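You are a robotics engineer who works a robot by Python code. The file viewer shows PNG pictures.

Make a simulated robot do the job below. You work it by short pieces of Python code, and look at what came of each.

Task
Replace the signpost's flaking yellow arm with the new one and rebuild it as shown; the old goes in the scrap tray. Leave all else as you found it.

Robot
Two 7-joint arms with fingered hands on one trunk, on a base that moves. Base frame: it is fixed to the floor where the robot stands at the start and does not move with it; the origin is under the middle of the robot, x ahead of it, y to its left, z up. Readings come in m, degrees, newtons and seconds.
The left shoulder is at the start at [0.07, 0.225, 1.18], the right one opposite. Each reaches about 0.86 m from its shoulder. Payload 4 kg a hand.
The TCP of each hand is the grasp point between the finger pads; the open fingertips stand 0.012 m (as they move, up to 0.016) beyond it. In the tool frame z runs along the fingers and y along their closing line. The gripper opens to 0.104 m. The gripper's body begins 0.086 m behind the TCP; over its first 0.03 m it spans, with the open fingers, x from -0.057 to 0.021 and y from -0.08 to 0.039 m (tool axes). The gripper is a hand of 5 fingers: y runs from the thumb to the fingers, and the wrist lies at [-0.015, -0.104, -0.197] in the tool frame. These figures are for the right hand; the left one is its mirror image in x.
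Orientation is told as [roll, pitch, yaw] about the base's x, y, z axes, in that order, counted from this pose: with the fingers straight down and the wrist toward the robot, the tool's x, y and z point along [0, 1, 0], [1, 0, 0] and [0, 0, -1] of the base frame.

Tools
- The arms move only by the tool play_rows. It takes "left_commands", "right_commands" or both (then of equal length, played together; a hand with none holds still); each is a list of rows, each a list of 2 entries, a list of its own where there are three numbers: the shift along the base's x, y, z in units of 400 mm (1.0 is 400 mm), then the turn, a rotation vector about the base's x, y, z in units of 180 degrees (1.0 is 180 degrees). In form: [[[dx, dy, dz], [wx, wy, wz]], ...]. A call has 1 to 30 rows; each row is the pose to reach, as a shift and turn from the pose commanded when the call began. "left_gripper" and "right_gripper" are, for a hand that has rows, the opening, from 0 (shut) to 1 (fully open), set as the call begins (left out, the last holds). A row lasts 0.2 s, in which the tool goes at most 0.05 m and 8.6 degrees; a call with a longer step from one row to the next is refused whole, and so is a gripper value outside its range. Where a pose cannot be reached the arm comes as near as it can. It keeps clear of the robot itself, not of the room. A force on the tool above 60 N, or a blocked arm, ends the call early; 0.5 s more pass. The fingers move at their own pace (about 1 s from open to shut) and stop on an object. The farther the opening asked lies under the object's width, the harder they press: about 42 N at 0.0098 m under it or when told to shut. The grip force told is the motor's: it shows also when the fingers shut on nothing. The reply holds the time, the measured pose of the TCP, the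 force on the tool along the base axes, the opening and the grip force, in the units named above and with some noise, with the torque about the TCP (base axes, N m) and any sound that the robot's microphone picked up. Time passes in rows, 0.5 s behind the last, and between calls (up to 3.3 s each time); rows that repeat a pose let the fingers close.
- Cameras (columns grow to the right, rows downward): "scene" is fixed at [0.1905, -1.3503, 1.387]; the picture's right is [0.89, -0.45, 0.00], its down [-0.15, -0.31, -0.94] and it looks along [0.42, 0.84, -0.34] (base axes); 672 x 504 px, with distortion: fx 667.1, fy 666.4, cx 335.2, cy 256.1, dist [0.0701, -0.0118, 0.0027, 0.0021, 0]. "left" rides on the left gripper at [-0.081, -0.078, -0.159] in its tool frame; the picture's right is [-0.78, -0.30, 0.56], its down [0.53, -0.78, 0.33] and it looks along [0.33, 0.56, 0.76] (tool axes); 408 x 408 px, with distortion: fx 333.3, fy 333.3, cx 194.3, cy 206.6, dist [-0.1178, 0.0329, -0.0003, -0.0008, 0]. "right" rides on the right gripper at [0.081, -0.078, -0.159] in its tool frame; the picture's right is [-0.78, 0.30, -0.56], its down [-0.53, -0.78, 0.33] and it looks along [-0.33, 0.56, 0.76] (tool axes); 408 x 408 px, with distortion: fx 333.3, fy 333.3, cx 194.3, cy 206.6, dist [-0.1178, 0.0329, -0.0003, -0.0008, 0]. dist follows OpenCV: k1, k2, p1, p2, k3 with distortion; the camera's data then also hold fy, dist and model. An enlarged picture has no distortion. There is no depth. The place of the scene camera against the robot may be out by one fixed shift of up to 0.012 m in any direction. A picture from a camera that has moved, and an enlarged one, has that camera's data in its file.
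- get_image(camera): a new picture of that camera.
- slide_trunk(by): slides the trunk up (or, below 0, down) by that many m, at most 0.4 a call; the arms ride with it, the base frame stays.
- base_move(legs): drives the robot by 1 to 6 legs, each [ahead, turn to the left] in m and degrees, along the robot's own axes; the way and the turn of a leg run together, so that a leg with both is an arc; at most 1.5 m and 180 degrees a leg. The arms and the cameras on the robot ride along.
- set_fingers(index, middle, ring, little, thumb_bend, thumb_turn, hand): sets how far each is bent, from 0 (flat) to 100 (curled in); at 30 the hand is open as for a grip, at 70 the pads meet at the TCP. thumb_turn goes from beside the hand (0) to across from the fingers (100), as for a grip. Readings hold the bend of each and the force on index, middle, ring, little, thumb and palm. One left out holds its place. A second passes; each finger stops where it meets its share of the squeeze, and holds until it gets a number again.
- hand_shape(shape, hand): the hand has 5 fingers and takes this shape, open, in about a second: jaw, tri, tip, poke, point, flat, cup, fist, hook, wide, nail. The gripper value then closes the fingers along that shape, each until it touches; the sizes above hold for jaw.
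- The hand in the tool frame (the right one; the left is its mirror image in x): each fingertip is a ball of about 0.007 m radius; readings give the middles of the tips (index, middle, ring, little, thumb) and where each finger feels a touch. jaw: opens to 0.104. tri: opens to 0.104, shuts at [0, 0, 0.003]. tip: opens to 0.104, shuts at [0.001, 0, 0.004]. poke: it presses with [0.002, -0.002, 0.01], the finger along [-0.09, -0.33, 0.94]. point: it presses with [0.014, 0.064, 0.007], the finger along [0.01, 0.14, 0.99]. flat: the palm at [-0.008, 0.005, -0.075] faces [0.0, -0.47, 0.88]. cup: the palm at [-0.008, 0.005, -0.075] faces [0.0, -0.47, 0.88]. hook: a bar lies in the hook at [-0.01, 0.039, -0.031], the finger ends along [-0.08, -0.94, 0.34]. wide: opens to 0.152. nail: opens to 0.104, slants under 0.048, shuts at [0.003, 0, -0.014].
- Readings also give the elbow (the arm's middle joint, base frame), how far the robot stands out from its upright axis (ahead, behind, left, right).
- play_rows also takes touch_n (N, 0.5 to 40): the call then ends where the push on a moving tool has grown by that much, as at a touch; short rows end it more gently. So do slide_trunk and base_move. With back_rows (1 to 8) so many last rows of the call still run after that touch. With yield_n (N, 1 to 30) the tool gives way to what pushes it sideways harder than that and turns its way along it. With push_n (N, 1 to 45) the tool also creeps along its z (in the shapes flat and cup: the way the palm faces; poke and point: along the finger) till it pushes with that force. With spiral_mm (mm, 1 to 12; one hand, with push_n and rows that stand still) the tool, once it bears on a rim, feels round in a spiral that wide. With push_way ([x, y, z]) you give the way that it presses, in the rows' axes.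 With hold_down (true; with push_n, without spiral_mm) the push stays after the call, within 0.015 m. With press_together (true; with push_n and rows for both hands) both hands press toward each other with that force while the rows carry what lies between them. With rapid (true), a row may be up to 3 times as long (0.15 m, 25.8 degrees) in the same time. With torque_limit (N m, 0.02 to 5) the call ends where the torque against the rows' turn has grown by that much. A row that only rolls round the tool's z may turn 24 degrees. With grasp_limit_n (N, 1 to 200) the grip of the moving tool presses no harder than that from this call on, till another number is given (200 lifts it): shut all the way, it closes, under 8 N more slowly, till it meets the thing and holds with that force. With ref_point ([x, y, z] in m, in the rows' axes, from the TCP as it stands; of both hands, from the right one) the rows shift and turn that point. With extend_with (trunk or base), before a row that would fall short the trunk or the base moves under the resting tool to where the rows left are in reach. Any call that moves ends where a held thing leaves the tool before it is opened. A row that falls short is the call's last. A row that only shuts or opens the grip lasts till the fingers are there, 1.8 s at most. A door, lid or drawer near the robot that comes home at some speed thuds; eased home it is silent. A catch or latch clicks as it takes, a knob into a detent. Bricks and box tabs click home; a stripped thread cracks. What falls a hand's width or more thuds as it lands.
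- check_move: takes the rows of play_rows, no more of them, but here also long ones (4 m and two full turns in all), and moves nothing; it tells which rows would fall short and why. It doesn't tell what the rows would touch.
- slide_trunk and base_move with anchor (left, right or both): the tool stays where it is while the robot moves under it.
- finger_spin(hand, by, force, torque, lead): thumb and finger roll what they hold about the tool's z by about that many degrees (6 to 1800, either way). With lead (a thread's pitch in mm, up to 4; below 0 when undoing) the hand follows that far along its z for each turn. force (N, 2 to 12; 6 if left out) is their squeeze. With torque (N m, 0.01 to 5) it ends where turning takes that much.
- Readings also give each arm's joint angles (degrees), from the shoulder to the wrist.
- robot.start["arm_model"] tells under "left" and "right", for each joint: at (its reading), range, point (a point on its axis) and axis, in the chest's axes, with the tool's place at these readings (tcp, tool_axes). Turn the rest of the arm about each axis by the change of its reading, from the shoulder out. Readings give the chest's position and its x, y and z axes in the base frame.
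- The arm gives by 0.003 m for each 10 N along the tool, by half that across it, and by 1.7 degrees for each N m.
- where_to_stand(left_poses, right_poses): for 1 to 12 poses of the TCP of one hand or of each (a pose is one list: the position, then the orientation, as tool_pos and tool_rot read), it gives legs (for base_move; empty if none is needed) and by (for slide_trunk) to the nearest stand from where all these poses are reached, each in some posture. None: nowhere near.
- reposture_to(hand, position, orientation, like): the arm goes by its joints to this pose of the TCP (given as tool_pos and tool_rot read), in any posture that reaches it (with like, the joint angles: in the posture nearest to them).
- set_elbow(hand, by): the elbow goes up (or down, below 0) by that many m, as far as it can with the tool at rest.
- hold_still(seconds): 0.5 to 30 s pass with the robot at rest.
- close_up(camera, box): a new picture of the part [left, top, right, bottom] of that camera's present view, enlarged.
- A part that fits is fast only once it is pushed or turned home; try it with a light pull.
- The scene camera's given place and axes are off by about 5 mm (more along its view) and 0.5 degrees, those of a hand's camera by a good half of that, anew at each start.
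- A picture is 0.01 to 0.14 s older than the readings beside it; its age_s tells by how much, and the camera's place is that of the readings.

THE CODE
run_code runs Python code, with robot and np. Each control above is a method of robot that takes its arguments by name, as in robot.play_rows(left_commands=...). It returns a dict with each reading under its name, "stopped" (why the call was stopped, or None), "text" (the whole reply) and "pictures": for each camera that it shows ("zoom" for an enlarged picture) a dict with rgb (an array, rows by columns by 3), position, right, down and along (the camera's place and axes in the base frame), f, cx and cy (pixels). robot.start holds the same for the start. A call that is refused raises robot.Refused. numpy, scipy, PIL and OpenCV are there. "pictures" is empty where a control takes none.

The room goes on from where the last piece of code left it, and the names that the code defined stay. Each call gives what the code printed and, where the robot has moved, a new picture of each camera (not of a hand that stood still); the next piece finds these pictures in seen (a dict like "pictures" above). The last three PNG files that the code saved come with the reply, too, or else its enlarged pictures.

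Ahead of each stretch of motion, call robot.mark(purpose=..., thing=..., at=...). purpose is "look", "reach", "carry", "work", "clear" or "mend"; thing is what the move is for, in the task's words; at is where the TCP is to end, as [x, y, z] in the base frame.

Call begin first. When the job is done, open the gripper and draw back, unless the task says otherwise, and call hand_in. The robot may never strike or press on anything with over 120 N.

Request:
begin()

```text
The code runs in /workdir/runs/start0.
t: 0.0
left_tool_pos: [0.5281, 0.2052, 1.2692]
left_tool_rot: [0.0, -0.1, -0.1]
left_force: [-0.3, 0.6, -0.3]
left_wrist_torque: [0.0, 0.01, 0.01]
left_opening: 0.1035
left_finger_force: 0.1
left_shape: jaw
left_bend: [30.0, 30.0, 30.0, 30.0, 30.0, 97.0]
left_finger forces: [0.0, 0.0, 0.1, 0.1, 0.0, 0.1]
left_fingertips: [[-0.006, 0.0581, 0.0023], [0.0114, 0.0585, 0.0041], [0.0272, 0.0592, -0.0002], [0.0429, 0.057, -0.0196], [0.0, -0.0596, 0.0021]]
left_joint angles: [100.4, 37.5, -48.6, 96.8, 70.2, -115.2, 47.2]
left_elbow: [0.3344, 0.4141, 1.242]
right_tool_pos: [0.4514, -0.235, 1.1771]
right_tool_rot: [0.1, -0.1, 0.0]
right_force: [-0.5, -0.2, 0.4]
right_wrist_torque: [-0.01, 0.01, -0.02]
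right_opening: 0.1035
right_finger_force: 0.1
right_shape: jaw
right_bend: [30.0, 30.0, 30.0, 30.0, 30.0, 97.0]
right_finger forces: [0.0, 0.0, 0.0, 0.1, 0.0, 0.0]
right_fingertips: [[0.0057, 0.0578, 0.0035], [-0.0108, 0.0588, 0.004], [-0.0273, 0.0591, 0.0005], [-0.043, 0.0568, -0.0191], [-0.0008, -0.0583, 0.0029]]
right_joint angles: [84.5, 52.2, -40.5, 123.3, -104.5, 114.0, -123.1]
right_elbow: [0.2836, -0.4776, 1.1756]
trunk travel left (down, up): [-0.675, 0.265]
robot x, y, heading: [-0.0042, -0.0023, -0.1]
stands out: [0.604, 0.27, 0.495, 0.557]
chest position: [0.0004, 0.0011, 1.1805]
chest axes: [[1.0, 0.0, -0.0002], [0.0, 1.0, 0.0], [0.0002, 0.0, 1.0]]
at 0 s; pictures: scene, right, left
```

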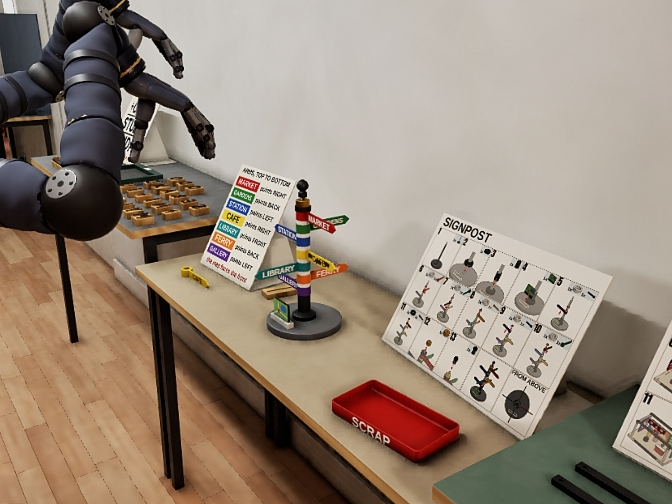

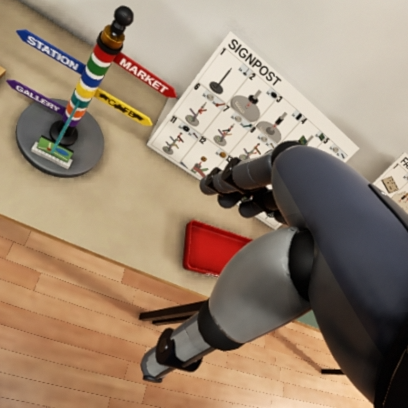

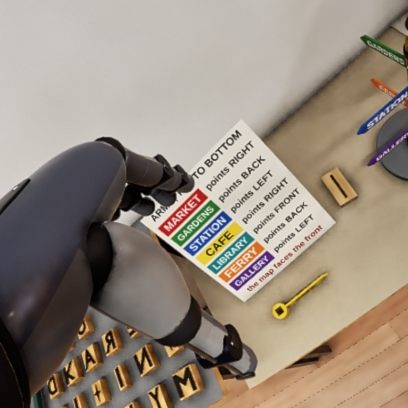

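```python
from PIL import Image
import cv2, json
print(robot.start.keys())
for k,v in robot.start['pictures'].items():
    print(k,{a:(b if a!='rgb' else b.shape) for a,b in v.items()})
def save(p,name):
    Image.fromarray(p['rgb']).save(name)
r=robot.close_up(camera='scene',box=[375,205,625,445]); z1=r['pictures']['zoom']; save(z1,'a.png'); print(r['text'], z1['rgb'].shape)
r=robot.close_up(camera='scene',box=[230,165,380,345]); z2=r['pictures']['zoom']; save(z2,'b.png')
r=robot.close_up(camera='scene',box=[165,160,315,310]); z3=r['pictures']['zoom']; save(z3,'c.png')
```

```text
dict_keys(['stopped', 'text', 't', 'left_tool_pos', 'left_tool_rot', 'left_force', 'left_wrist_torque', 'left_opening', 'left_finger_force', 'left_shape', 'left_bend', 'left_finger forces', 'left_fingertips', 'left_joint angles', 'left_elbow', 'right_tool_pos', 'right_tool_rot', 'right_force', 'right_wrist_torque', 'right_opening', 'right_finger_force', 'right_shape', 'right_bend', 'right_finger forces', 'right_fingertips', 'right_joint angles', 'right_elbow', 'trunk travel left (down, up)', 'robot x, y, heading', 'stands out', 'chest position', 'chest axes', 'pictures', 'arm_model'])
scene {'position': array([ 0.1905, -1.3503,  1.387 ]), 'right': array([ 0.8948, -0.4465,  0.    ]), 'down': array([-0.1525, -0.3056, -0.9399]), 'along': array([ 0.4197,  0.841 , -0.3416]), 'f': 667.1, 'cx': 335.2, 'cy': 256.1, 'fy': 666.4, 'dist': array([ 0.0701, -0.0118,  0.0027,  0.0021,  0.    ]), 'model': 'radial', 'age_s': 0.05, 'rgb': (504, 672, 3)}
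right {'position': array([ 0.373 , -0.1533,  1.3371]), 'right': array([ 0.2958, -0.7756,  0.5577]), 'down': array([-0.7773, -0.5347, -0.3314]), 'along': array([ 0.5552, -0.3355, -0.7611]), 'f': 333.3, 'cx': 194.3, 'cy': 206.6, 'fy': 333.3, 'dist': array([-0.1178,  0.0329, -0.0003, -0.0008,  0.    ]), 'model': 'radial', 'age_s': 0.037, 'rgb': (408, 408, 3)}
left {'position': array([0.4492, 0.1231, 1.4281]), 'right': array([-0.2966, -0.7759, -0.5567]), 'down': array([-0.7766,  0.5353, -0.3321]), 'along': array([ 0.5557,  0.3338, -0.7614]), 'f': 333.3, 'cx': 194.3, 'cy': 206.6, 'fy': 333.3, 'dist': array([-0.1178,  0.0329, -0.0003, -0.0008,  0.    ]), 'model': 'radial', 'age_s': 0.047, 'rgb': (408, 408, 3)}
2.12 times; it has an f, cx and cy of its own (506, 672, 3)
at 0 s; pictures: a.png, b.png, c.png
```

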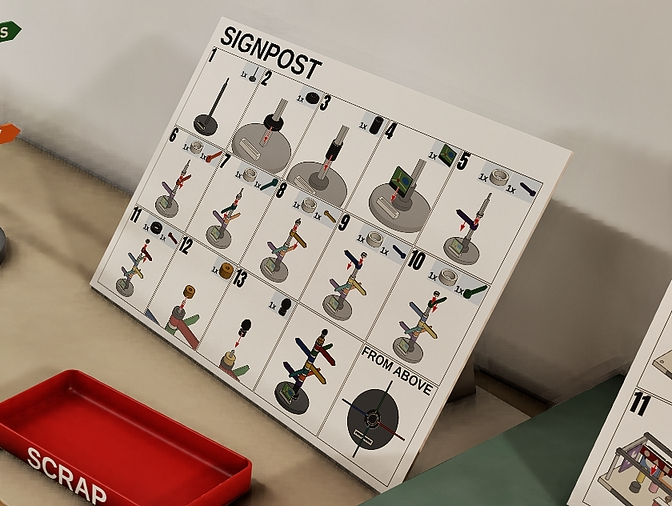

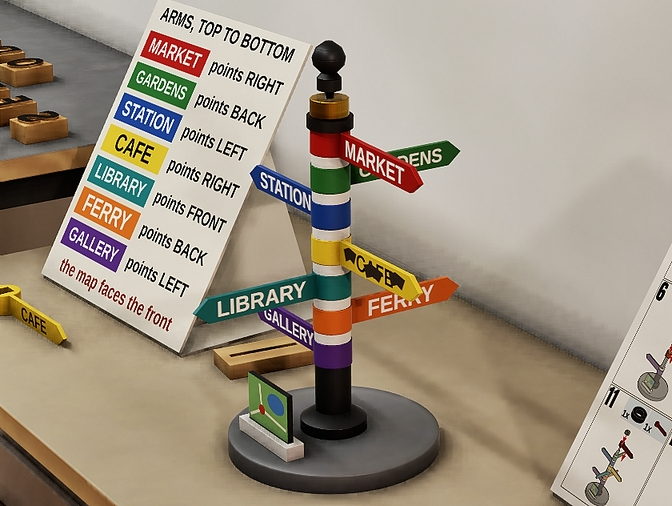

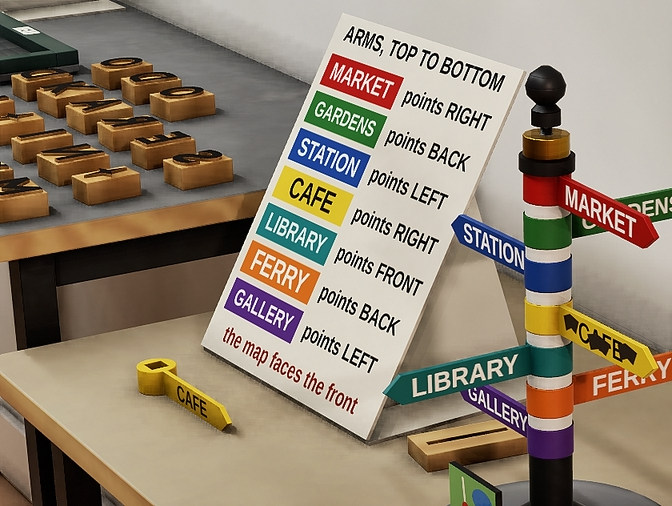

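```python
r=robot.close_up(camera='scene',box=[420,225,530,310]); z1=r['pictures']['zoom']; save(z1,'a.png'); print(r['text'], z1['rgb'].shape)
r=robot.close_up(camera='scene',box=[500,255,612,375]); z2=r['pictures']['zoom']; save(z2,'b.png')
r=robot.close_up(camera='scene',box=[382,295,494,400]); z3=r['pictures']['zoom']; save(z3,'c.png')
```

```text
5.95 times; it has an f, cx and cy of its own (506, 672, 3)
at 0 s; pictures: a.png, b.png, c.png
```

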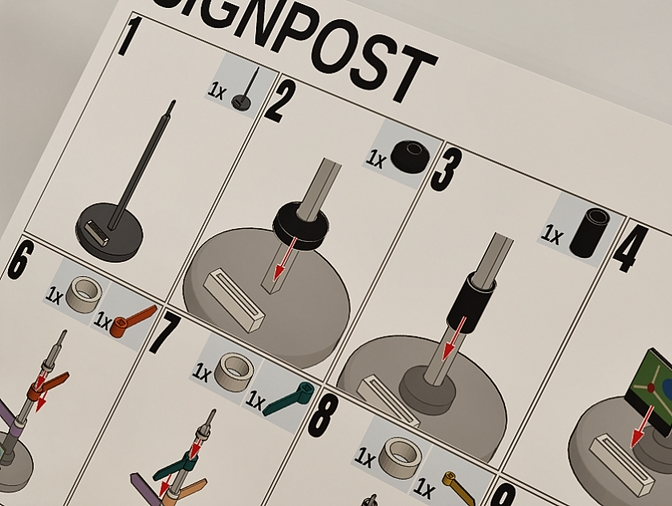

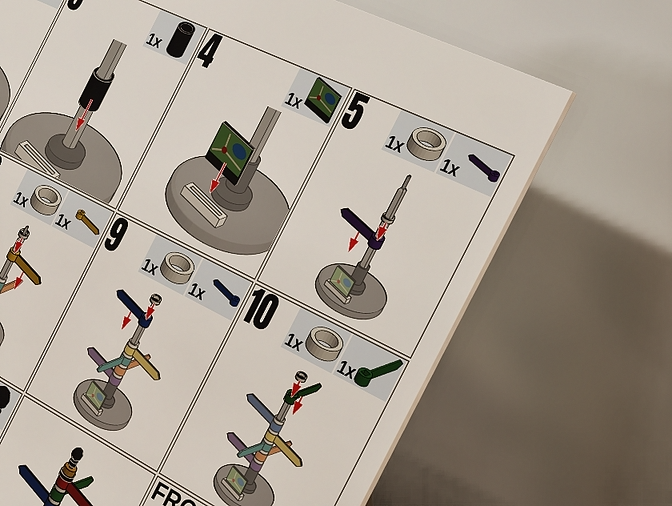

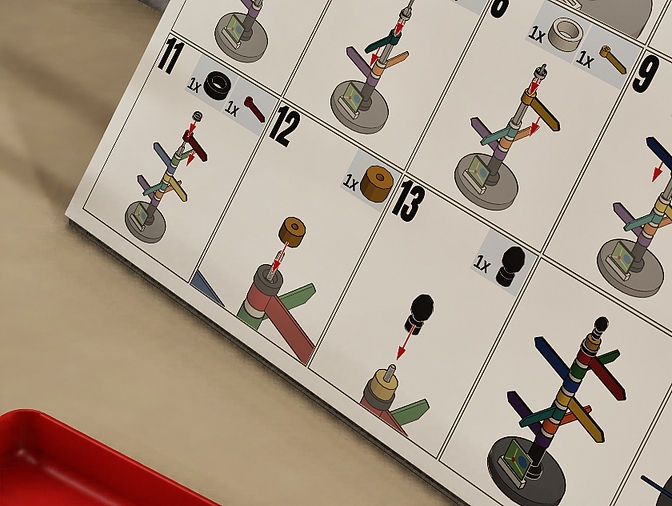

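```python
r=robot.close_up(camera='right',box=[0,0,190,190]); z1=r['pictures']['zoom']; save(z1,'a.png'); print(r['text'], z1['rgb'].shape)
r=robot.close_up(camera='right',box=[140,25,320,205]); z2=r['pictures']['zoom']; save(z2,'b.png')
r=robot.close_up(camera='left',box=[250,150,408,330]); z3=r['pictures']['zoom']; save(z3,'c.png')
```

```text
1.98 times; it has an f, cx and cy of its own (408, 408, 3)
at 0 s; pictures: a.png, b.png, c.png
```

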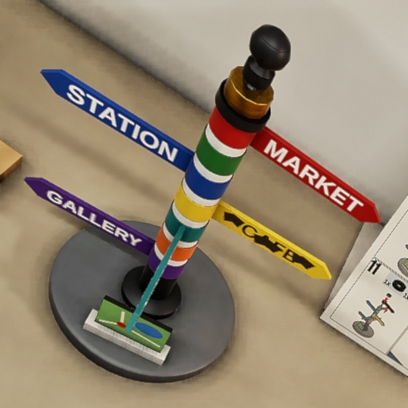

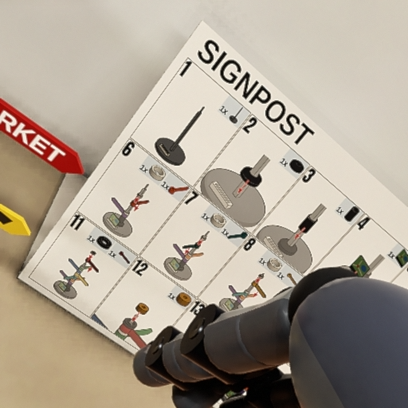

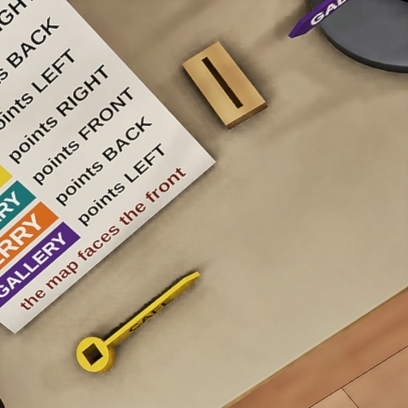

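```python
r=robot.close_up(camera='scene',box=[270,170,340,240]); z1=r['pictures']['zoom']; save(z1,'a.png'); print(r['text'], z1['rgb'].shape)
r=robot.close_up(camera='scene',box=[405,320,475,395]); z2=r['pictures']['zoom']; save(z2,'b.png')
r=robot.close_up(camera='right',box=[80,0,150,70]); z3=r['pictures']['zoom']; save(z3,'c.png')
```

```text
7.21 times; it has an f, cx and cy of its own (506, 672, 3)
at 0 s; pictures: a.png, b.png, c.png
```

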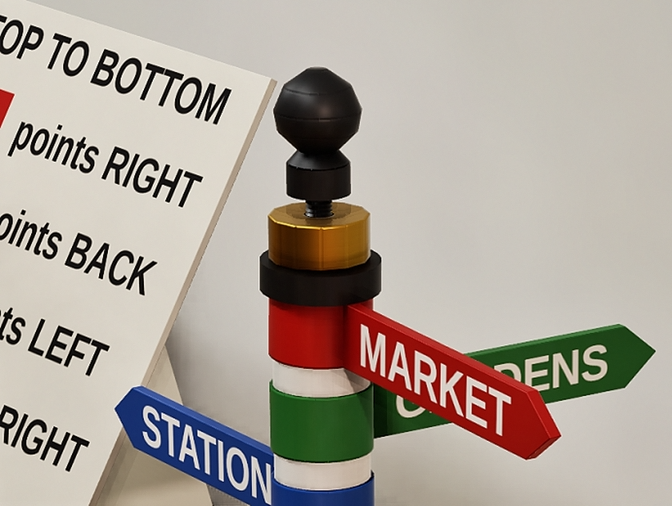

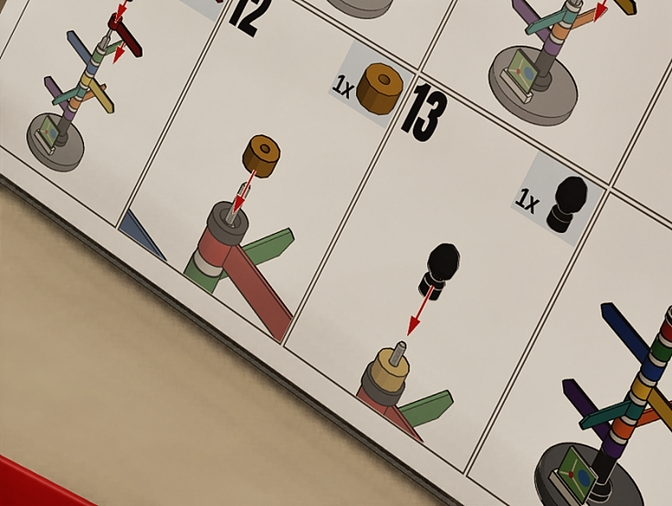

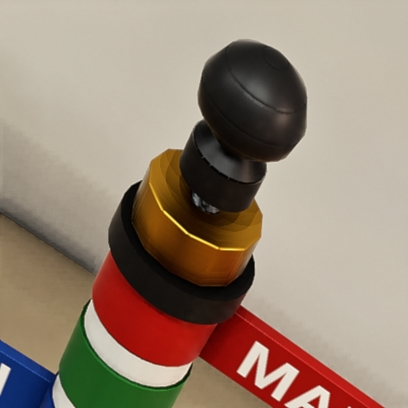

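```python
def ray(p,u,v):
    fx=p['f']; fy=p.get('fy',fx)
    if 'dist' in p and p['dist'] is not None:
        K=np.array([[fx,0,p['cx']],[0,fy,p['cy']],[0,0,1]])
        x,y=cv2.undistortPoints(np.array([[[u,v]]],float),K,np.array(p['dist'],float))[0,0]
    else:
        x=(u-p['cx'])/fx; y=(v-p['cy'])/fy
    d=np.array(p['right'])*x+np.array(p['down'])*y+np.array(p['along'])
    return np.array(p['position'],float),d/np.linalg.norm(d)
def proj(p,X):
    X=np.atleast_2d(X)-np.array(p['position'])
    c=np.stack([X@p['right'],X@p['down'],X@p['along']],1)
    fx=p['f']; fy=p.get('fy',fx)
    K=np.array([[fx,0,p['cx']],[0,fy,p['cy']],[0,0,1]])
    d=np.array(p['dist'],float) if 'dist' in p else np.zeros(5)
    return cv2.projectPoints(c,np.zeros(3),np.zeros(3),K,d)[0][:,0,:]
def tri(*obs):
    A=np.zeros((3,3));b=np.zeros(3);rs=[]
    for p,u,v in obs:
        o,d=ray(p,u,v);M=np.eye(3)-np.outer(d,d);A+=M;b+=M@o;rs.append((o,d))
    X=np.linalg.solve(A,b)
    return X,[round(float(np.linalg.norm(np.cross(X-o,d))),4) for o,d in rs]
def onz(p,u,v,z):
    o,d=ray(p,u,v);return o+d*(z-o[2])/d[2]
def zoom(cam,box,name=None):
    r=robot.close_up(camera=cam,box=list(box)); p=r['pictures']['zoom']
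    if name: save(p,name)
    return p
np.set_printoptions(precision=4,suppress=True)
sTop=z1; rTop=z3
print({k:v for k,v in z1.items() if k!='rgb'}); print({k:v for k,v in z3.items() if k!='rgb'})
print('finial ball',tri((sTop,318,109),(rTop,252,100)))
print('finial top',tri((sTop,318,68),(rTop,266,57)))
print('nut top',tri((sTop,319,214),(rTop,204,200)))
sAll=zoom('scene',[245,170,357,345],'a.png')
rAll=zoom('right',[0,0,185,185],'b.png')
lAll=zoom('left',[300,20,408,190],'c.png')
```

```text
{'position': array([ 0.1905, -1.3503,  1.387 ]), 'right': array([ 0.8948, -0.4465,  0.    ]), 'down': array([-0.1525, -0.3056, -0.9399]), 'along': array([ 0.4197,  0.841 , -0.3416]), 'f': 4812.9, 'cx': 554.0, 'cy': 621.7, 'age_s': 0.05}
{'position': array([ 0.373 , -0.1533,  1.3371]), 'right': array([ 0.2958, -0.7756,  0.5577]), 'down': array([-0.7773, -0.5347, -0.3314]), 'along': array([ 0.5552, -0.3355, -0.7611]), 'f': 1721.6, 'cx': 632.5, 'cy': 1128.7, 'age_s': 0.037}
finial ball (array([ 0.7479, -0.0909,  1.0553]), [0.0099, 0.0099])
finial top (array([ 0.7482, -0.0896,  1.0668]), [0.0094, 0.0094])
nut top (array([ 0.7483, -0.091 ,  1.0236]), [0.0103, 0.0103])
at 0 s; pictures: a.png, b.png, c.png
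```

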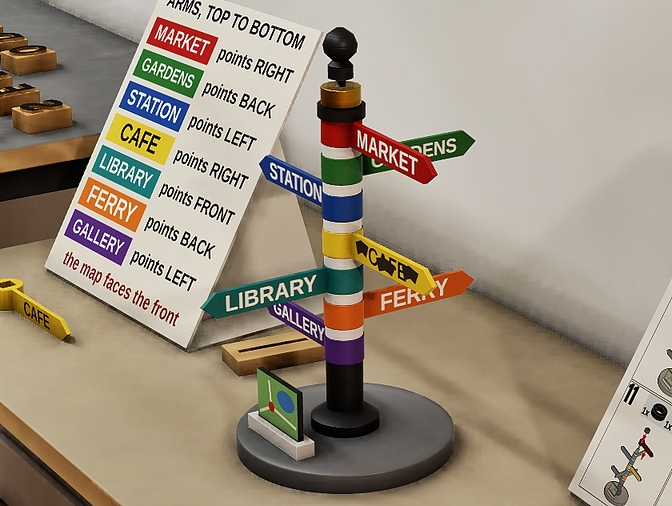

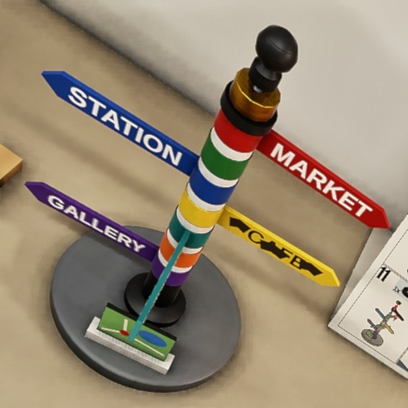

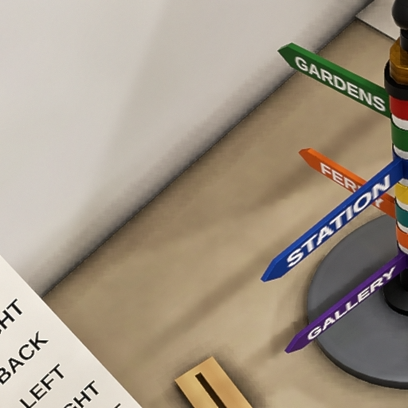

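```python
print('station tip L,R',tri((rAll,42,75),(lAll,262,279)), 'S',tri((sAll,260,164),(rAll,42,75)),tri((sAll,260,164),(lAll,262,279)))
print('gallery tip L,R',tri((rAll,25,186),(lAll,285,351)))
sN=zoom('scene',[170,245,300,310],'a.png')
lN=zoom('left',[262,255,342,335],'b.png')
lB=zoom('left',[305,150,385,230],'c.png')
```

```text
station tip L,R (array([0.748 , 0.0308, 0.9297]), [0.0005, 0.0005]) S (array([0.7306, 0.0274, 0.9318]), [0.011, 0.011]) (array([0.7352, 0.0333, 0.9287]), [0.0121, 0.0121])
gallery tip L,R (array([0.7506, 0.031 , 0.8082]), [0.0005, 0.0005])
at 0 s; pictures: a.png, b.png, c.png
```

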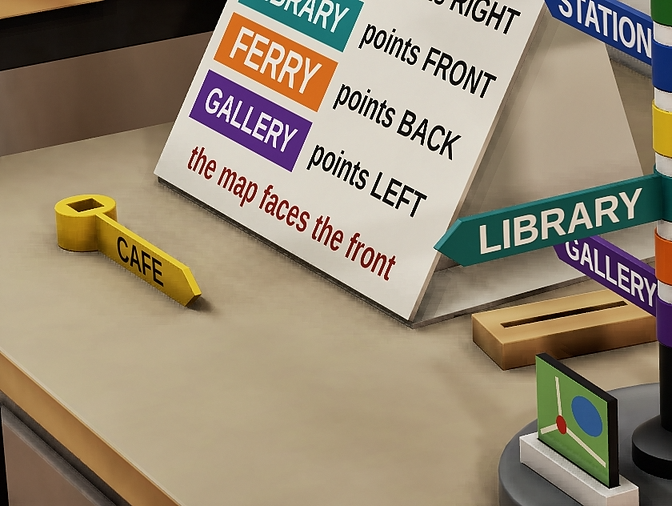

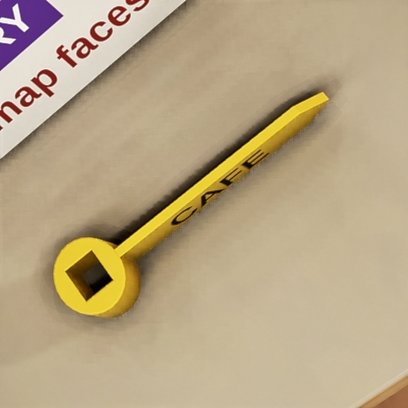

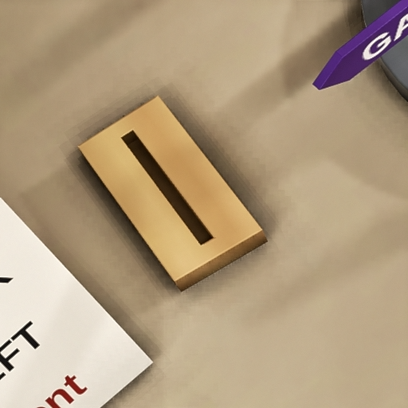

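```python
from scipy.optimize import least_squares
from scipy.spatial.transform import Rotation as Rot
def adj(p,c):
    q=dict(p); R=Rot.from_rotvec(c[3:]).as_matrix()
    q['position']=np.array(p['position'])+c[:3]
    for k in('right','down','along'): q[k]=R@np.array(p[k])
    return q
pts={
'station':[('s',sAll,260,164),('r',rAll,42,75),('l',lAll,262,279)],
'gallery':[('r',rAll,25,186),('l',lAll,285,351)],
'gardens':[('s',sAll,476,140),('l',lAll,279,51)],
'ferry':[('s',sAll,474,279),('l',lAll,299,152)],
'market':[('s',sAll,438,174),('r',rAll,390,226)],
'cafe':[('s',sAll,437,285),('r',rAll,339,284)],
'ball':[('s',sTop,318,109),('r',rTop,252,100)],
'top':[('s',sTop,318,68),('r',rTop,266,57)],
'newhub':[('s',sN,85,205),('l',lN,89,276)],
'newtip':[('s',sN,200,293),('l',lN,326,96)],
'blk1':[('s',sN,498,339),('l',lB,263,231)],
'blk2':[('s',sN,473,314),('l',lB,175,281)],
'card':[('s',sN,411,321),('l',lB,153,362)],
}
names=list(pts); ci={'s':0,'r':1,'l':2}
X0=np.array([tri(*[o[1:] for o in pts[n]])[0] for n in names])
def res(x):
    C=x[:18].reshape(3,6);P=x[18:].reshape(-1,3);out=[]
    for n,X in zip(names,P):
        for c,p,u,v in pts[n]:
            o,d=ray(adj(p,C[ci[c]]),u,v); out+=list(np.cross(X-o,d)/0.0007)
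    out+=list(C[0,:3]/0.008)+list(C[0,3:]/np.radians(.4))
    for i in(1,2): out+=list(C[i,:3]/0.002)+list(C[i,3:]/np.radians(.25))
    D=dict(zip(names,P))
    out+=list((D['station']-D['gallery'])[:2]/0.001)+list((D['market']-D['cafe'])[:2]/0.001)+list((D['gardens']-D['ferry'])[:2]/0.001)
    out+=list(((D['station']+D['market'])/2-D['ball'])[:2]/0.001)
    return np.array(out)
s=least_squares(res,np.r_[np.zeros(18),X0.ravel()])
C=s.x[:18].reshape(3,6);P=dict(zip(names,s.x[18:].reshape(-1,3)))
print(C[:,:3],np.degrees(C[:,3:]),s.cost)
for n in names: print(n,P[n])
Cs=C[0]
```

```text
[[ 0.0135 -0.001   0.0076]
 [ 0.0003 -0.0001 -0.0008]
 [-0.0011  0.0002  0.0003]] [[ 0.1314  0.0609 -0.2679]
 [ 0.2882  0.0062 -0.1669]
 [-0.164   0.0006 -0.093 ]] 10.029823253413655
station [0.7444 0.0299 0.9338]
gallery [0.7451 0.0298 0.817 ]
gardens [ 0.8838 -0.0732  0.9611]
ferry [ 0.8836 -0.0729  0.8453]
market [ 0.781  -0.2117  0.9885]
cafe [ 0.7805 -0.2115  0.9055]
ball [ 0.7626 -0.0901  1.0565]
top [ 0.7634 -0.0883  1.0679]
newhub [0.6012 0.3217 0.7558]
newtip [0.6254 0.2019 0.7459]
blk1 [0.7321 0.0707 0.7509]
blk2 [0.734  0.1103 0.7483]
card [0.7111 0.1363 0.7392]
at 0 s; pictures: none, as the robot has not moved
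```

```python
post=np.array([0.7626,-0.0900])
def zat(p,u,v,r):
    # height where the ray first meets a cylinder of radius r round the post (nearest side)
    o,d=ray(p,u,v); t=((post-o[:2])@d[:2])/(d[:2]@d[:2]); t-=r/np.linalg.norm(d[:2])
    return round(float((o+t*d)[2]),4)
S=adj(sTop,Cs)
for n,u,v,r in[('fin top',318,68,0),('ball c',318,109,0),('fin base top',319,171,.0095),('fin bottom',319,201,.0095),('nut top',319,227,.015),('nut bot',320,270,.015),('collar top',320,279,.018),('collar bot',320,306,.018),('red bot',321,369,.015),('green top',321,399,.015),('green bot',322,462,.015),('blue top',323,491,.015)]:
    print(n,zat(S,u,v,r))
sM=zoom('scene',[270,215,340,285],'a.png')
sB=zoom('scene',[260,275,350,345],'b.png')
# top view of the table
sc=adj(robot.start['pictures']['scene'],Cs)
xs=np.arange(1.1,0.4,-0.001); ys=np.arange(0.55,-0.85,-0.001)
def topview(p,z,xs,ys):
    G=np.stack(np.meshgrid(xs,ys,indexing='ij'),-1).reshape(-1,2)
    uv=proj(p,np.c_[G,np.full(len(G),z)]).reshape(len(xs),len(ys),2).astype(np.float32)
    return cv2.remap(p['rgb'],uv[...,0],uv[...,1],cv2.INTER_CUBIC)
im=topview(sc,0.736,xs,ys).copy()
for x in np.arange(0.5,1.1,0.1):
    i=int(round((1.1-x)*1000)); cv2.line(im,(0,i),(1400,i),(0,0,255),1); cv2.putText(im,'%.1f'%x,(2,i-2),0,.5,(0,0,255),1)
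for y in np.arange(-0.8,0.55,0.1):
    j=int(round((0.55-y)*1000)); cv2.line(im,(j,0),(j,700),(0,0,255),1); cv2.putText(im,'%.1f'%y,(j+2,690),0,.5,(0,0,255),1)
Image.fromarray(im).save('c.png')
```

```text
fin top 1.0686
ball c 1.0563
fin base top 1.0401
fin bottom 1.031
nut top 1.0247
nut bot 1.0116
collar top 1.0098
collar bot 1.0015
red bot 0.9813
green top 0.9721
green bot 0.9525
blue top 0.9434
at 0 s; pictures: a.png, b.png, c.png
```

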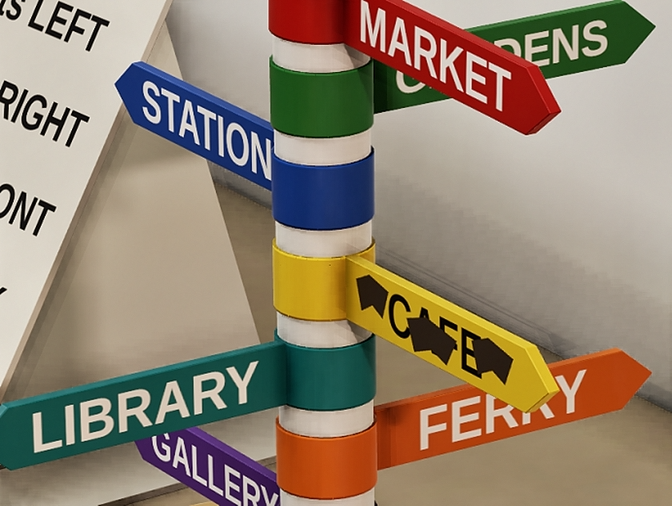

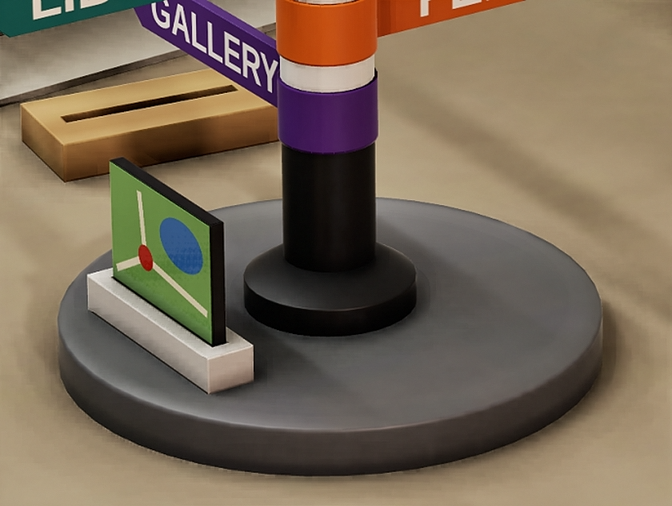

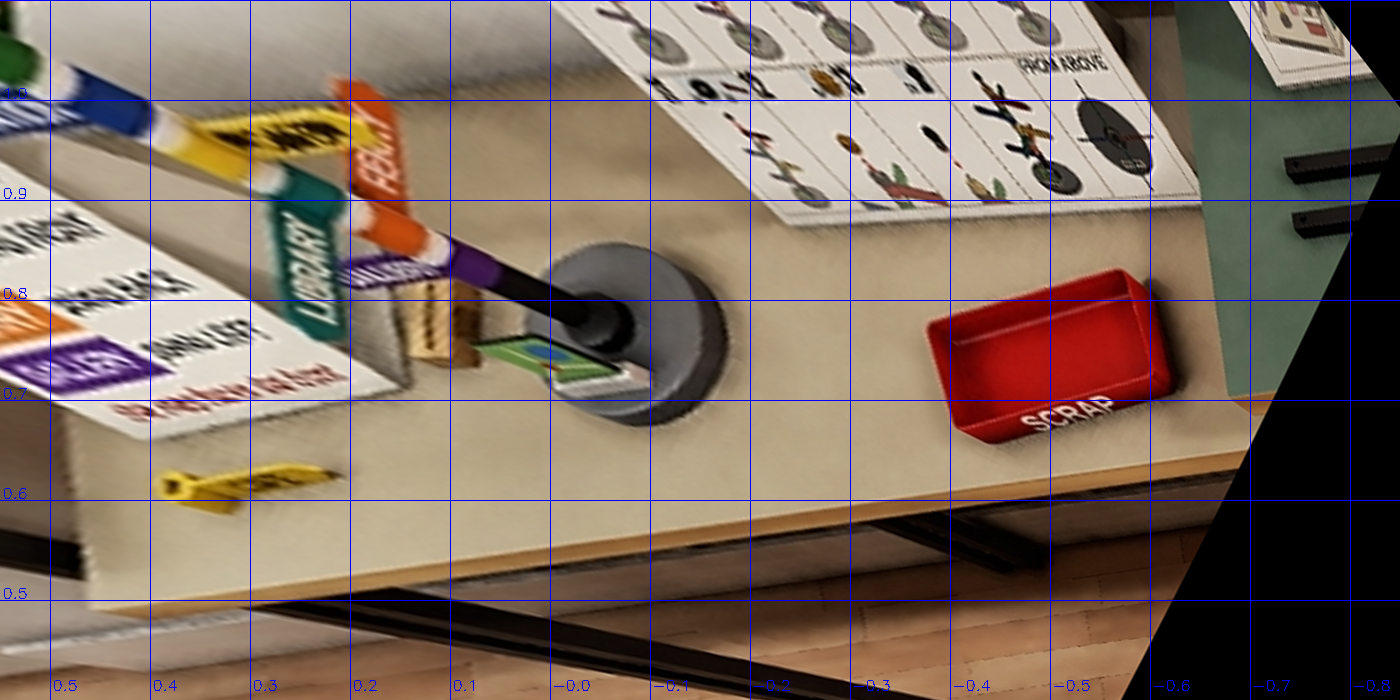

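```python
am=robot.start['arm_model']
for h in am:
    print(h); 
    print(am[h] if not isinstance(am[h],dict) else '\n'.join(f'{k}: {v}' for k,v in am[h].items()))
a=np.radians(8.3); ex=np.array([np.cos(a),np.sin(a)]); ey=np.array([-np.sin(a),np.cos(a)])
def PP(f,l,z): return list(np.round(np.r_[post+f*ex+l*ey,z],4))
R=[PP(0,0,1.056)+[0,0,8],PP(0,-.05,.99)+[0,0,8],PP(0,-.05,1.07)+[0,0,8],PP(0,-.05,.905)+[0,0,8],[.73,-.49,.76,0,0,15],[.611,.273,.746,0,0,11]]
print(robot.where_to_stand(right_poses=R)['text'])
print(robot.where_to_stand(right_poses=R+[PP(.05,0,.9625)+[0,0,98],PP(.05,0,1.07)+[0,0,98]])['text'])
print(robot.where_to_stand(left_poses=[PP(.05,0,.9625)+[0,0,-82],PP(.05,0,1.07)+[0,0,-82],PP(0,.05,.9335)+[0,0,8]])['text'])
z=zoom('scene',[292,192,314,210],'a.png')
```

```text
left
at: [100.36, 37.52, -48.63, 96.79, 70.15, -115.17, 47.16]
range: [[-66.0, 170.0], [-23.0, 147.0], [-147.0, 147.0], [2.0, 144.0], [-164.0, 164.0], [-115.0, 115.0], [-172.0, 172.0]]
point: [[0.0698, 0.155, 0.0001], [0.0698, 0.225, 0.0001], [0.147, 0.2853, 0.0142], [0.3339, 0.4141, 0.0618], [0.3736, 0.359, 0.1369], [0.4233, 0.2192, 0.2866], [0.4564, 0.2192, 0.2427]]
axis: [[0.0, -1.0, 0.0], [-0.18, 0.0, 0.9837], [-0.7802, -0.609, -0.1427], [0.531, -0.5242, -0.6658], [-0.2361, 0.6631, -0.7103], [-0.5852, -0.6806, -0.4408], [-0.6017, 0.0001, 0.7987]]
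slides: [False, False, False, False, False, False, False]
tcp: [0.5277, 0.2042, 0.0893]
tool_axes: [[-0.0006, 1.0, -0.0006], [1.0, 0.0006, -0.0001], [-0.0001, -0.0006, -1.0]]
right
at: [84.48, 52.22, -40.48, 123.25, -104.51, 113.95, -123.06]
range: [[-66.0, 170.0], [-23.0, 147.0], [-147.0, 147.0], [2.0, 144.0], [-164.0, 164.0], [-115.0, 115.0], [-172.0, 172.0]]
point: [[0.0698, -0.155, 0.0001], [0.0698, -0.225, 0.0001], [0.1301, -0.3032, -0.0057], [0.2827, -0.4779, -0.0052], [0.3145, -0.4107, 0.0635], [0.347, -0.2493, 0.1951], [0.3801, -0.2493, 0.1512]]
axis: [[0.0, -1.0, 0.0], [-0.096, 0.0, -0.9954], [0.6097, -0.7904, -0.0588], [-0.5361, -0.4659, 0.7039], [0.1538, 0.766, 0.6242], [-0.6692, 0.5456, -0.5046], [0.602, -0.0001, -0.7985]]
slides: [False, False, False, False, False, False, False]
tcp: [0.4514, -0.2343, -0.0021]
tool_axes: [[0.0001, 1.0, -0.0001], [1.0, -0.0001, 0.0002], [0.0002, -0.0001, -1.0]]
legs: [[0.0, 14.0], [0.3092, 0.0], [0.0, -14.0]]
by: 0.0
legs: [[0.0, 14.0], [0.3092, 0.0], [0.0, -14.0]]
by: 0.0
legs: [[0.3, 0.0]]
by: 0.0
at 0 s; pictures: scene, a.png
```

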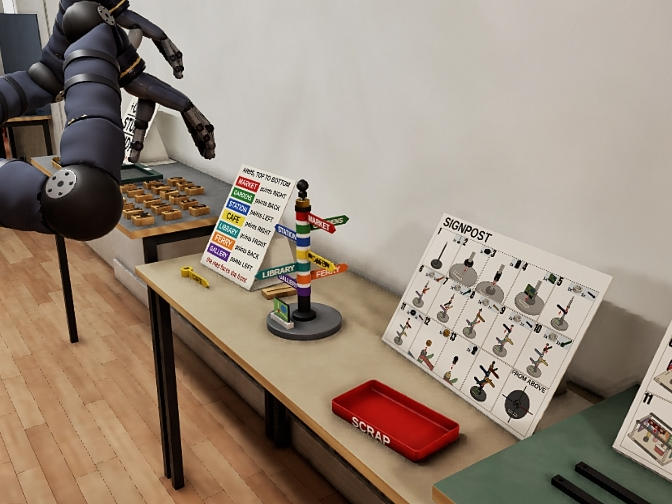

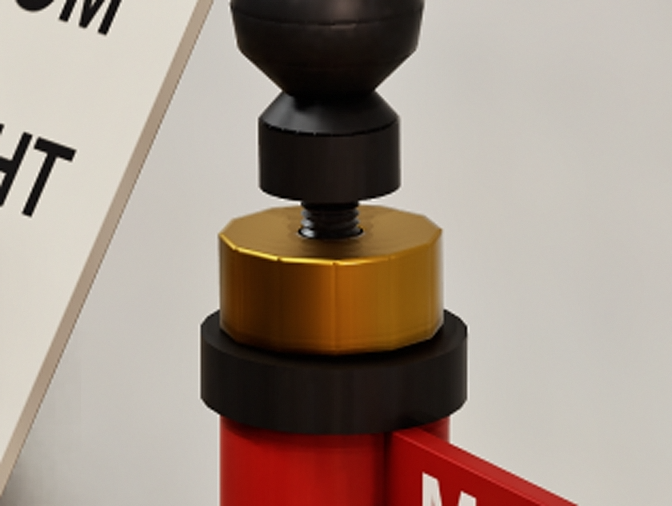

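```python
R0=np.array([[0,1,0],[1,0,0],[0,0,-1.]]).T
def rpy2R(rpy): return Rot.from_euler('xyz',rpy,degrees=True).as_matrix()@R0
def R2rpy(R): return Rot.from_matrix(R@R0.T).as_euler('xyz',degrees=True)
def fk(h,q,full=False):
    m=am[h]; Rc=np.eye(3); t=np.zeros(3); ptsj=[]
    for i in range(7):
        ax=np.array(m['axis'][i]);ax/=np.linalg.norm(ax); p=np.array(m['point'][i])
        ptsj.append(Rc@p+t)
        Ri=Rot.from_rotvec(ax*np.radians(q[i]-m['at'][i])).as_matrix()
        t=Rc@(p-Ri@p)+t; Rc=Rc@Ri
    P=Rc@np.array(m['tcp'])+t; Rt=Rc@np.array(m['tool_axes']).T
    return (P,Rt,np.array(ptsj)) if full else (P,Rt)
def ik(h,P,R,base,q0=None):
    # base=(x,y,heading,chest z)
    Rb=Rot.from_euler('z',base[2],degrees=True).as_matrix()
    Pc=Rb.T@(np.array(P)-[base[0],base[1],base[3]]); Rc=Rb.T@R
    rg=np.array(am[h]['range']); mid=rg.mean(1); half=(rg[:,1]-rg[:,0])/2
    if q0 is None: q0=np.array(am[h]['at'])
    q0=np.clip(q0,rg[:,0]+.1,rg[:,1]-.1)
    def f(q):
        p,r=fk(h,q)
        return np.r_[(p-Pc)*1000,Rot.from_matrix(r@Rc.T).as_rotvec()*200,0.5*((q-mid)/half)**3]
    s=least_squares(f,q0,bounds=(rg[:,0],rg[:,1]),max_nfev=60)
    e=np.linalg.norm(s.fun[:6]); marg=np.min(np.minimum(s.x-rg[:,0],rg[:,1]-s.x))
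    return s.x,e,marg
poses=[('right','fin',PP(0,0,1.056),[0,0,8]),('right','finup',PP(0,0,1.10),[0,0,8]),('right','fin45',PP(0,0,1.056),[0,0,50]),('right','red',PP(0,-.045,1.07),[0,0,8]),('right','yel',PP(0,-.045,.91),[0,0,8]),
('right','green',PP(.045,0,.967),[0,0,98]),('right','greenup',PP(.045,0,1.07),[0,0,98]),('right','park',[.8,-.28,.75],[0,0,8]),('right','park2',[.66,-.28,.75],[0,0,8]),('right','tray',[.73,-.49,.76],[0,0,15]),('right','new',[.611,.277,.75],[0,0,11]),
('right','spacer',PP(0,0,.92),[35,0,8]),('right','spacerup',PP(0,0,1.06),[35,0,8]),
('left','blue',PP(0,.045,.938),[0,0,8]),('left','blueup',PP(0,.045,1.07),[0,0,8]),('left','park',[.61,.05,.75],[0,0,8]),('left','new',[.601,.322,.75],[-35,0,11]),('left','newup',PP(0,0,1.06),[-35,0,8]),('left','newdn',PP(0,0,.91),[-35,0,8])]
for base in [(0.2,-0.05,8,1.18),(0.26,-0.05,8,1.18),(0.26,-0.05,8,1.25),(0.26,0,0,1.22)]:
    print(base)
    for h,n,Pp,o in poses:
        q,e,m=ik(h,Pp,rpy2R(o),base)
        print('  ',h,n,np.round(q),'err %.1f marg %.0f'%(e,m))
```

```text
(0.2, -0.05, 8, 1.18)
   right fin [  97.   40.  -85.  111. -117.   85. -108.] err 0.0 marg 30
   right finup [  99.   38.  -80.  109. -113.   89. -111.] err 0.0 marg 26
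   right fin45 [  98.   47.  -87.  105.  -94.   62. -161.] err 0.0 marg 11
   right red [  90.   46.  -74.  112. -117.   89. -117.] err 0.0 marg 26
   right yel [  86.   47.  -98.  113. -134.   69. -103.] err 0.0 marg 30
   right green [ 124.   28. -147.  106. -103.    3. -172.] err 102.5 marg 0
   right greenup [ 137.   29. -147.  111.  -95.    6. -172.] err 124.0 marg 0
   right park [  51.   58.  -79.   95. -146.   44. -122.] err 0.0 marg 18
   right park2 [  10.   65.  -47.  121. -163.   54. -117.] err 0.0 marg 1
   right tray [ 102.   79. -147.   90.  -94.    7. -172.] err 0.8 marg 0
   right new [  52.  -23.  -92.   58. -164.   76.  -92.] err 13.9 marg 0
   right spacer [  61.   55.  -73.  112. -127.   43. -105.] err 0.0 marg 32
   right spacerup [  70.   53.  -59.  115. -112.   62. -109.] err 0.0 marg 29
   left blue [ 89.   7. -97.  92.  51. -82.  90.] err 0.0 marg 30
   left blueup [109.   7. -97.  90.  72. -81.  86.] err 0.0 marg 30
   left park [ 39.  28. -82. 115.   6. -87.  83.] err 0.0 marg 28
   left new [  8.  73. -47. 101.  91. -11.  17.] err 0.0 marg 43
   left newup [ 84.  18. -77. 101.  51. -67.  98.] err 0.0 marg 41
   left newdn [ 58.  16. -72.  98.  29. -62.  91.] err 0.0 marg 39
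(0.26, -0.05, 8, 1.18)
   right fin [ 110.   41.  -98.  123. -111.   81.  -96.] err 0.0 marg 21
   right finup [ 108.   41.  -88.  120. -107.   89. -101.] err 0.0 marg 24
   right fin45 [ 100.   51.  -88.  118.  -97.   63. -151.] err 0.0 marg 21
   right red [ 107.   50.  -92.  124. -111.   83. -104.] err 0.0 marg 20
   right yel [  85.   49.  -99.  125. -137.   75.  -95.] err 0.0 marg 19
   right green [ 127.   30. -147.  115. -101.    6. -172.] err 85.6 marg 0
   right greenup [ 142.   31. -147.  120.  -92.    8. -172.] err 109.1 marg 0
   right park [  41.   63.  -73.  107. -154.   48. -116.] err 0.0 marg 10
   right park2 [ -25.   20.    5.  129. -164.   67. -171.] err 1.8 marg 0
   right tray [ -20.   93.  -26.  100. -121.    8. -151.] err 0.0 marg 21
   right new [  50.  -23.  -97.   67. -164.   83.  -86.] err 16.5 marg 0
   right spacer [  49.   58.  -64.  124. -136.   49.  -99.] err 0.0 marg 20
   right spacerup [  78.   61.  -69.  127. -114.   59.  -98.] err 0.0 marg 17
   left blue [  93.    9. -101.  105.   54.  -84.  101.] err 0.0 marg 31
   left blueup [114.   9. -99. 103.  75. -82.  96.] err 0.0 marg 32
   left park [ 24.  29. -75. 124.  -5. -93.  77.] err 0.0 marg 20
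   left new [  5.  82. -55. 108.  56.   2.  54.] err 0.0 marg 36
   left newup [ 85.  20. -79. 114.  49. -73. 108.] err 0.0 marg 30
   left newdn [ 52.  18. -71. 110.  23. -70.  94.] err 0.0 marg 34
(0.26, -0.05, 8, 1.25)
   right fin [ 101.   41. -102.  125. -123.   79.  -91.] err 0.0 marg 19
   right finup [ 104.   41.  -96.  124. -116.   82.  -95.] err 0.0 marg 20
   right fin45 [  94.   51.  -94.  120. -107.   55. -148.] err 0.0 marg 24
   right red [  98.   50.  -96.  127. -122.   79.  -99.] err 0.0 marg 17
   right yel [  73.   48.  -99.  120. -149.   72.  -94.] err 0.0 marg 15
   right green [ 117.   29. -147.  109. -107.    3. -172.] err 73.0 marg 0
   right greenup [ 132.   31. -147.  117.  -98.    7. -172.] err 92.5 marg 0
   right park [  29.   56.  -65.   96. -161.   43. -118.] err 0.0 marg 3
   right park2 [ -26.   20.    2.  117. -164.   54. -172.] err 6.6 marg 0
   right tray [  26.   82.  -76.   90. -135.    5. -142.] err 0.0 marg 29
   right new [  47.  -23. -104.   58. -164.   72.  -82.] err 25.6 marg 0
   right spacer [  34.   53.  -58.  118. -143.   44. -104.] err 0.0 marg 21
   right spacerup [  66.   61.  -70.  127. -125.   53.  -96.] err 0.0 marg 17
   left blue [ 78.   9. -99. 102.  40. -86.  98.] err 0.0 marg 29
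   left blueup [ 104.    9. -101.  105.   64.  -83.  100.] err 0.0 marg 32
   left park [ 13.  26. -69. 112. -14. -80.  73.] err 0.0 marg 32
   left new [  9.  73. -63.  96.  42.   6.  63.] err 0.0 marg 48
   left newup [ 69.  20. -76. 114.  36. -73. 103.] err 0.0 marg 30
   left newdn [ 42.  18. -70. 104.  15. -62.  91.] err 0.0 marg 40
(0.26, 0, 0, 1.22)
   right fin [ 104.   40. -100.  121. -117.   75. -101.] err 0.0 marg 23
   right finup [ 107.   40.  -95.  120. -111.   78. -105.] err 0.0 marg 24
   right fin45 [  95.   48.  -90.  114.  -97.   57. -160.] err 0.0 marg 12
   right red [  97.   48.  -89.  122. -117.   78. -111.] err 0.0 marg 22
   right yel [  78.   47.  -97.  119. -142.   68. -104.] err 0.0 marg 22
   right green [ 120.   25. -147.  110. -108.    1. -172.] err 90.6 marg 0
   right greenup [ 135.   26. -147.  116. -100.    3. -172.] err 111.9 marg 0
   right park [  47.   55.  -81.   94. -150.   39. -124.] err 0.0 marg 14
   right park2 [  -8.   56.  -29.  118. -164.   48. -136.] err 0.0 marg 0
   right tray [  92.   71. -147.   83. -156.   -5. -110.] err 0.0 marg 0
   right new [  48.  -23. -105.   67. -164.   77.  -85.] err 13.7 marg 0
   right spacer [  51.   54.  -70.  115. -130.   40. -111.] err 0.0 marg 29
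   right spacerup [  77.   58.  -76.  122. -112.   50. -108.] err 0.0 marg 22
   left blue [  88.    9. -103.  103.   49.  -88.  108.] err 0.0 marg 27
   left blueup [ 111.    9. -103.  105.   72.  -84.  106.] err 0.0 marg 31
   left park [ 12.  24. -68. 117. -16. -91.  77.] err 0.0 marg 24
   left new [-39.  67. -12. 110.   5.  -4.  93.] err 0.0 marg 27
   left newup [ 77.  21. -78. 116.  38. -79. 113.] err 0.0 marg 28
   left newdn [ 42.  17. -66. 109.  12. -71.  96.] err 0.0 marg 35
at 0 s; pictures: none, as the robot has not moved
```

```python
poses=[('right','fin',PP(0,0,1.056),[0,0,8]),('right','red',PP(0,-.045,1.07),[0,0,8]),('right','yel',PP(0,-.045,.91),[0,0,8]),
('right','park',[.81,-.28,.75],[0,0,8]),('right','park2',[.71,-.3,.75],[0,0,8]),('right','park3',[.68,-.3,.75],[0,0,30]),('right','tray',[.73,-.47,.76],[0,0,15]),('right','trayspacer',[.72,-.43,.765],[30,0,15]),
('right','spacer',PP(0,0,.92),[35,0,8]),
('left','green',PP(.045,0,.967),[0,0,-82]),('left','greenup',PP(.045,0,1.07),[0,0,-82]),
('left','blue',PP(0,.045,.938),[0,0,8]),('left','park',[.61,.07,.75],[0,0,8]),('left','new',[.601,.322,.75],[-35,0,11]),('left','new0',[.611,.277,.75],[0,0,11]),('left','newup',PP(0,0,1.06),[-35,0,8]),('left','newup0',PP(0,-.075,1.06),[0,0,8]),('left','hold',PP(-.035,.035,.755),[-25,-25,0])]
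for base in [(0.17,0,0,1.18),(0.22,0,0,1.18),(0.22,-0.02,-8,1.18),(0.2,0,0,1.12)]:
    print(base)
    for h,n,Pp,o in poses:
        q,e,m=ik(h,Pp,rpy2R(o),base)
        print('  ',h,n,np.round(q),'err %.1f marg %.0f'%(e,m))
```

```text
(0.17, 0, 0, 1.18)
   right fin [  88.   33.  -74.  100. -121.   85. -123.] err 0.0 marg 30
   right red [  87.   38.  -70.  100. -119.   85. -130.] err 0.0 marg 30
   right yel [  86.   40.  -98.  101. -128.   61. -115.] err 0.0 marg 36
   right park [  60.   45.  -83.   76. -131.   38. -142.] err 0.0 marg 30
   right park2 [  50.   60.  -80.   98. -144.   40. -129.] err 0.0 marg 20
   right park3 [  60.   65.  -94.   98. -120.   25. -163.] err 0.0 marg 9
   right tray [  91.   64. -137.   79.  -90.    8. -172.] err 15.8 marg 0
   right trayspacer [  39.   68.  -61.   82.  -90.   32. -172.] err 69.3 marg 0
   right spacer [  66.   47.  -76.   98. -112.   39. -124.] err 0.0 marg 46
   left green [ 81.   2. -71.  47.  95. -69. -43.] err 0.0 marg 25
   left greenup [ 92.   0. -71.  44. 101. -76. -40.] err 0.0 marg 23
   left blue [ 89.   8. -96.  86.  52. -83.  91.] err 0.0 marg 31
   left park [ 41.  30. -81. 113.   8. -89.  88.] err 0.0 marg 26
   left new [ -5.  75. -37. 107.  36.  -9.  74.] err 0.0 marg 37
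   left new0 [ 27.  62. -65. 120.  13. -65.  80.] err 0.0 marg 24
   left newup [ 84.  19. -76.  97.  48. -69. 101.] err 0.0 marg 42
   left newup0 [101. -15. -92.  56.  65. -85.  80.] err 0.0 marg 8
   left hold [ 29.  17. -68.  90. -26. -44.  94.] err 0.0 marg 40
(0.22, 0, 0, 1.18)
   right fin [  99.   38.  -87.  112. -114.   80. -112.] err 0.0 marg 32
   right red [  92.   44.  -76.  112. -115.   84. -121.] err 0.0 marg 31
   right yel [  86.   44.  -98.  112. -132.   66. -109.] err 0.0 marg 32
   right park [  56.   52.  -84.   88. -139.   40. -132.] err 0.0 marg 25
   right park2 [  39.   66.  -71.  108. -150.   43. -125.] err 0.0 marg 14
   right park3 [  59.   71.  -98.  108. -133.   24. -150.] err 0.0 marg 22
   right tray [  99.   69. -147.   87.  -92.    5. -172.] err 7.9 marg 0
   right trayspacer [  27.   74.  -53.   90.  -90.   29. -172.] err 65.0 marg 0
   right spacer [  67.   53.  -80.  110. -120.   39. -113.] err 0.0 marg 34
   left green [ 78.   9. -72.  67.  91. -67. -30.] err 0.0 marg 32
   left greenup [ 88.   8. -69.  64.  96. -75. -27.] err 0.0 marg 31
   left blue [  92.    9. -100.   97.   54.  -85.  101.] err 0.0 marg 30
   left park [ 35.  31. -82. 121.   2. -94.  89.] err 0.0 marg 21
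   left new [-29.  77. -19. 113.  -2.  -7. 110.] err 0.0 marg 31
   left new0 [ 21.  67. -65. 127.   7. -66.  85.] err 0.0 marg 17
   left newup [ 85.  21. -78. 108.  47. -74. 109.] err 0.0 marg 36
   left newup0 [106. -12. -96.  70.  71. -86.  90.] err 0.0 marg 11
   left hold [ 25.  20. -71.  98. -30. -50.  96.] err 0.0 marg 43
(0.22, -0.02, -8, 1.18)
   right fin [ 103.   23.  -92.  103. -112.   75. -112.] err 0.0 marg 40
   right red [  96.   29.  -82.  103. -114.   80. -121.] err 0.0 marg 35
   right yel [  89.   29. -102.  104. -130.   63. -108.] err 0.0 marg 34
   right park [  69.   38. -100.   82. -136.   37. -127.] err 0.0 marg 28
   right park2 [  54.   53.  -86.  103. -149.   45. -124.] err 0.0 marg 15
   right park3 [  68.   58. -106.  104. -133.   27. -148.] err 0.0 marg 24
   right tray [  92.   57. -137.   84.  -90.    8. -172.] err 4.0 marg 0
   right trayspacer [  49.   64.  -73.   86.  -90.   31. -172.] err 58.1 marg 0
   right spacer [  73.   38.  -86.  102. -118.   38. -113.] err 0.0 marg 42
   left green [ 76.  25. -71.  80.  90. -67. -25.] err 0.0 marg 48
   left greenup [ 86.  24. -67.  78.  95. -75. -22.] err 0.0 marg 40
   left blue [ 86.  24. -93. 108.  49. -93. 100.] err 0.0 marg 22
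   left park [ 31.  42. -79. 127.   1. -94.  95.] err 0.0 marg 17
   left new [  1.  93. -68. 112.  98.  25.  23.] err 0.0 marg 32
   left new0 [  7.  80. -59. 130.   2. -60.  99.] err 0.0 marg 14
   left newup [ 84.  35. -76. 117.  47. -76. 111.] err 0.0 marg 27
   left newup0 [107.   3. -97.  84.  71. -90.  97.] err 0.0 marg 25
   left hold [ 23.  31. -69. 105. -32. -54. 103.] err 0.0 marg 39
(0.2, 0, 0, 1.12)
   right fin [  98.   34.  -76.  104. -112.   88. -120.] err 0.0 marg 27
   right red [  98.   40.  -75.  103. -109.   87. -126.] err 0.0 marg 28
   right yel [  85.   44.  -86.  109. -126.   73. -118.] err 0.0 marg 35
   right park [  56.   53.  -73.   90. -132.   49. -141.] err 0.0 marg 31
   right park2 [  48.   68.  -71.  111. -140.   48. -131.] err 0.0 marg 24
   right park3 [  63.   74.  -91.  111. -120.   32. -161.] err 0.0 marg 11
   right tray [ 110.   72. -147.   91.  -92.   15. -172.] err 12.1 marg 0
   right trayspacer [  21.   72.  -33.   91.  -90.   43. -172.] err 59.9 marg 0
   right spacer [  73.   51.  -76.  108. -110.   45. -117.] err 0.0 marg 36
   left green [ 85.   6. -71.  59.  95. -72. -33.] err 0.0 marg 29
   left greenup [ 96.   3. -68.  52. 101. -79. -32.] err 0.0 marg 26
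   left blue [ 101.    9. -100.   94.   63.  -83.   96.] err 0.0 marg 32
   left park [ 58.  31. -94. 125.  19. -97. 101.] err 0.0 marg 18
   left new [ 23.  91. -70. 119. -17.  -9. 138.] err 0.0 marg 25
   left new0 [ 34.  70. -68. 132.  18. -71.  83.] err 0.0 marg 12
   left newup [ 95.  20. -80. 102.  57. -71. 106.] err 0.0 marg 42
   left newup0 [112. -14. -94.  60.  76. -87.  82.] err 0.0 marg 9
   left hold [ 33.  21. -72. 104. -20. -56.  92.] err 0.0 marg 40
at 0 s; pictures: none, as the robot has not moved
```

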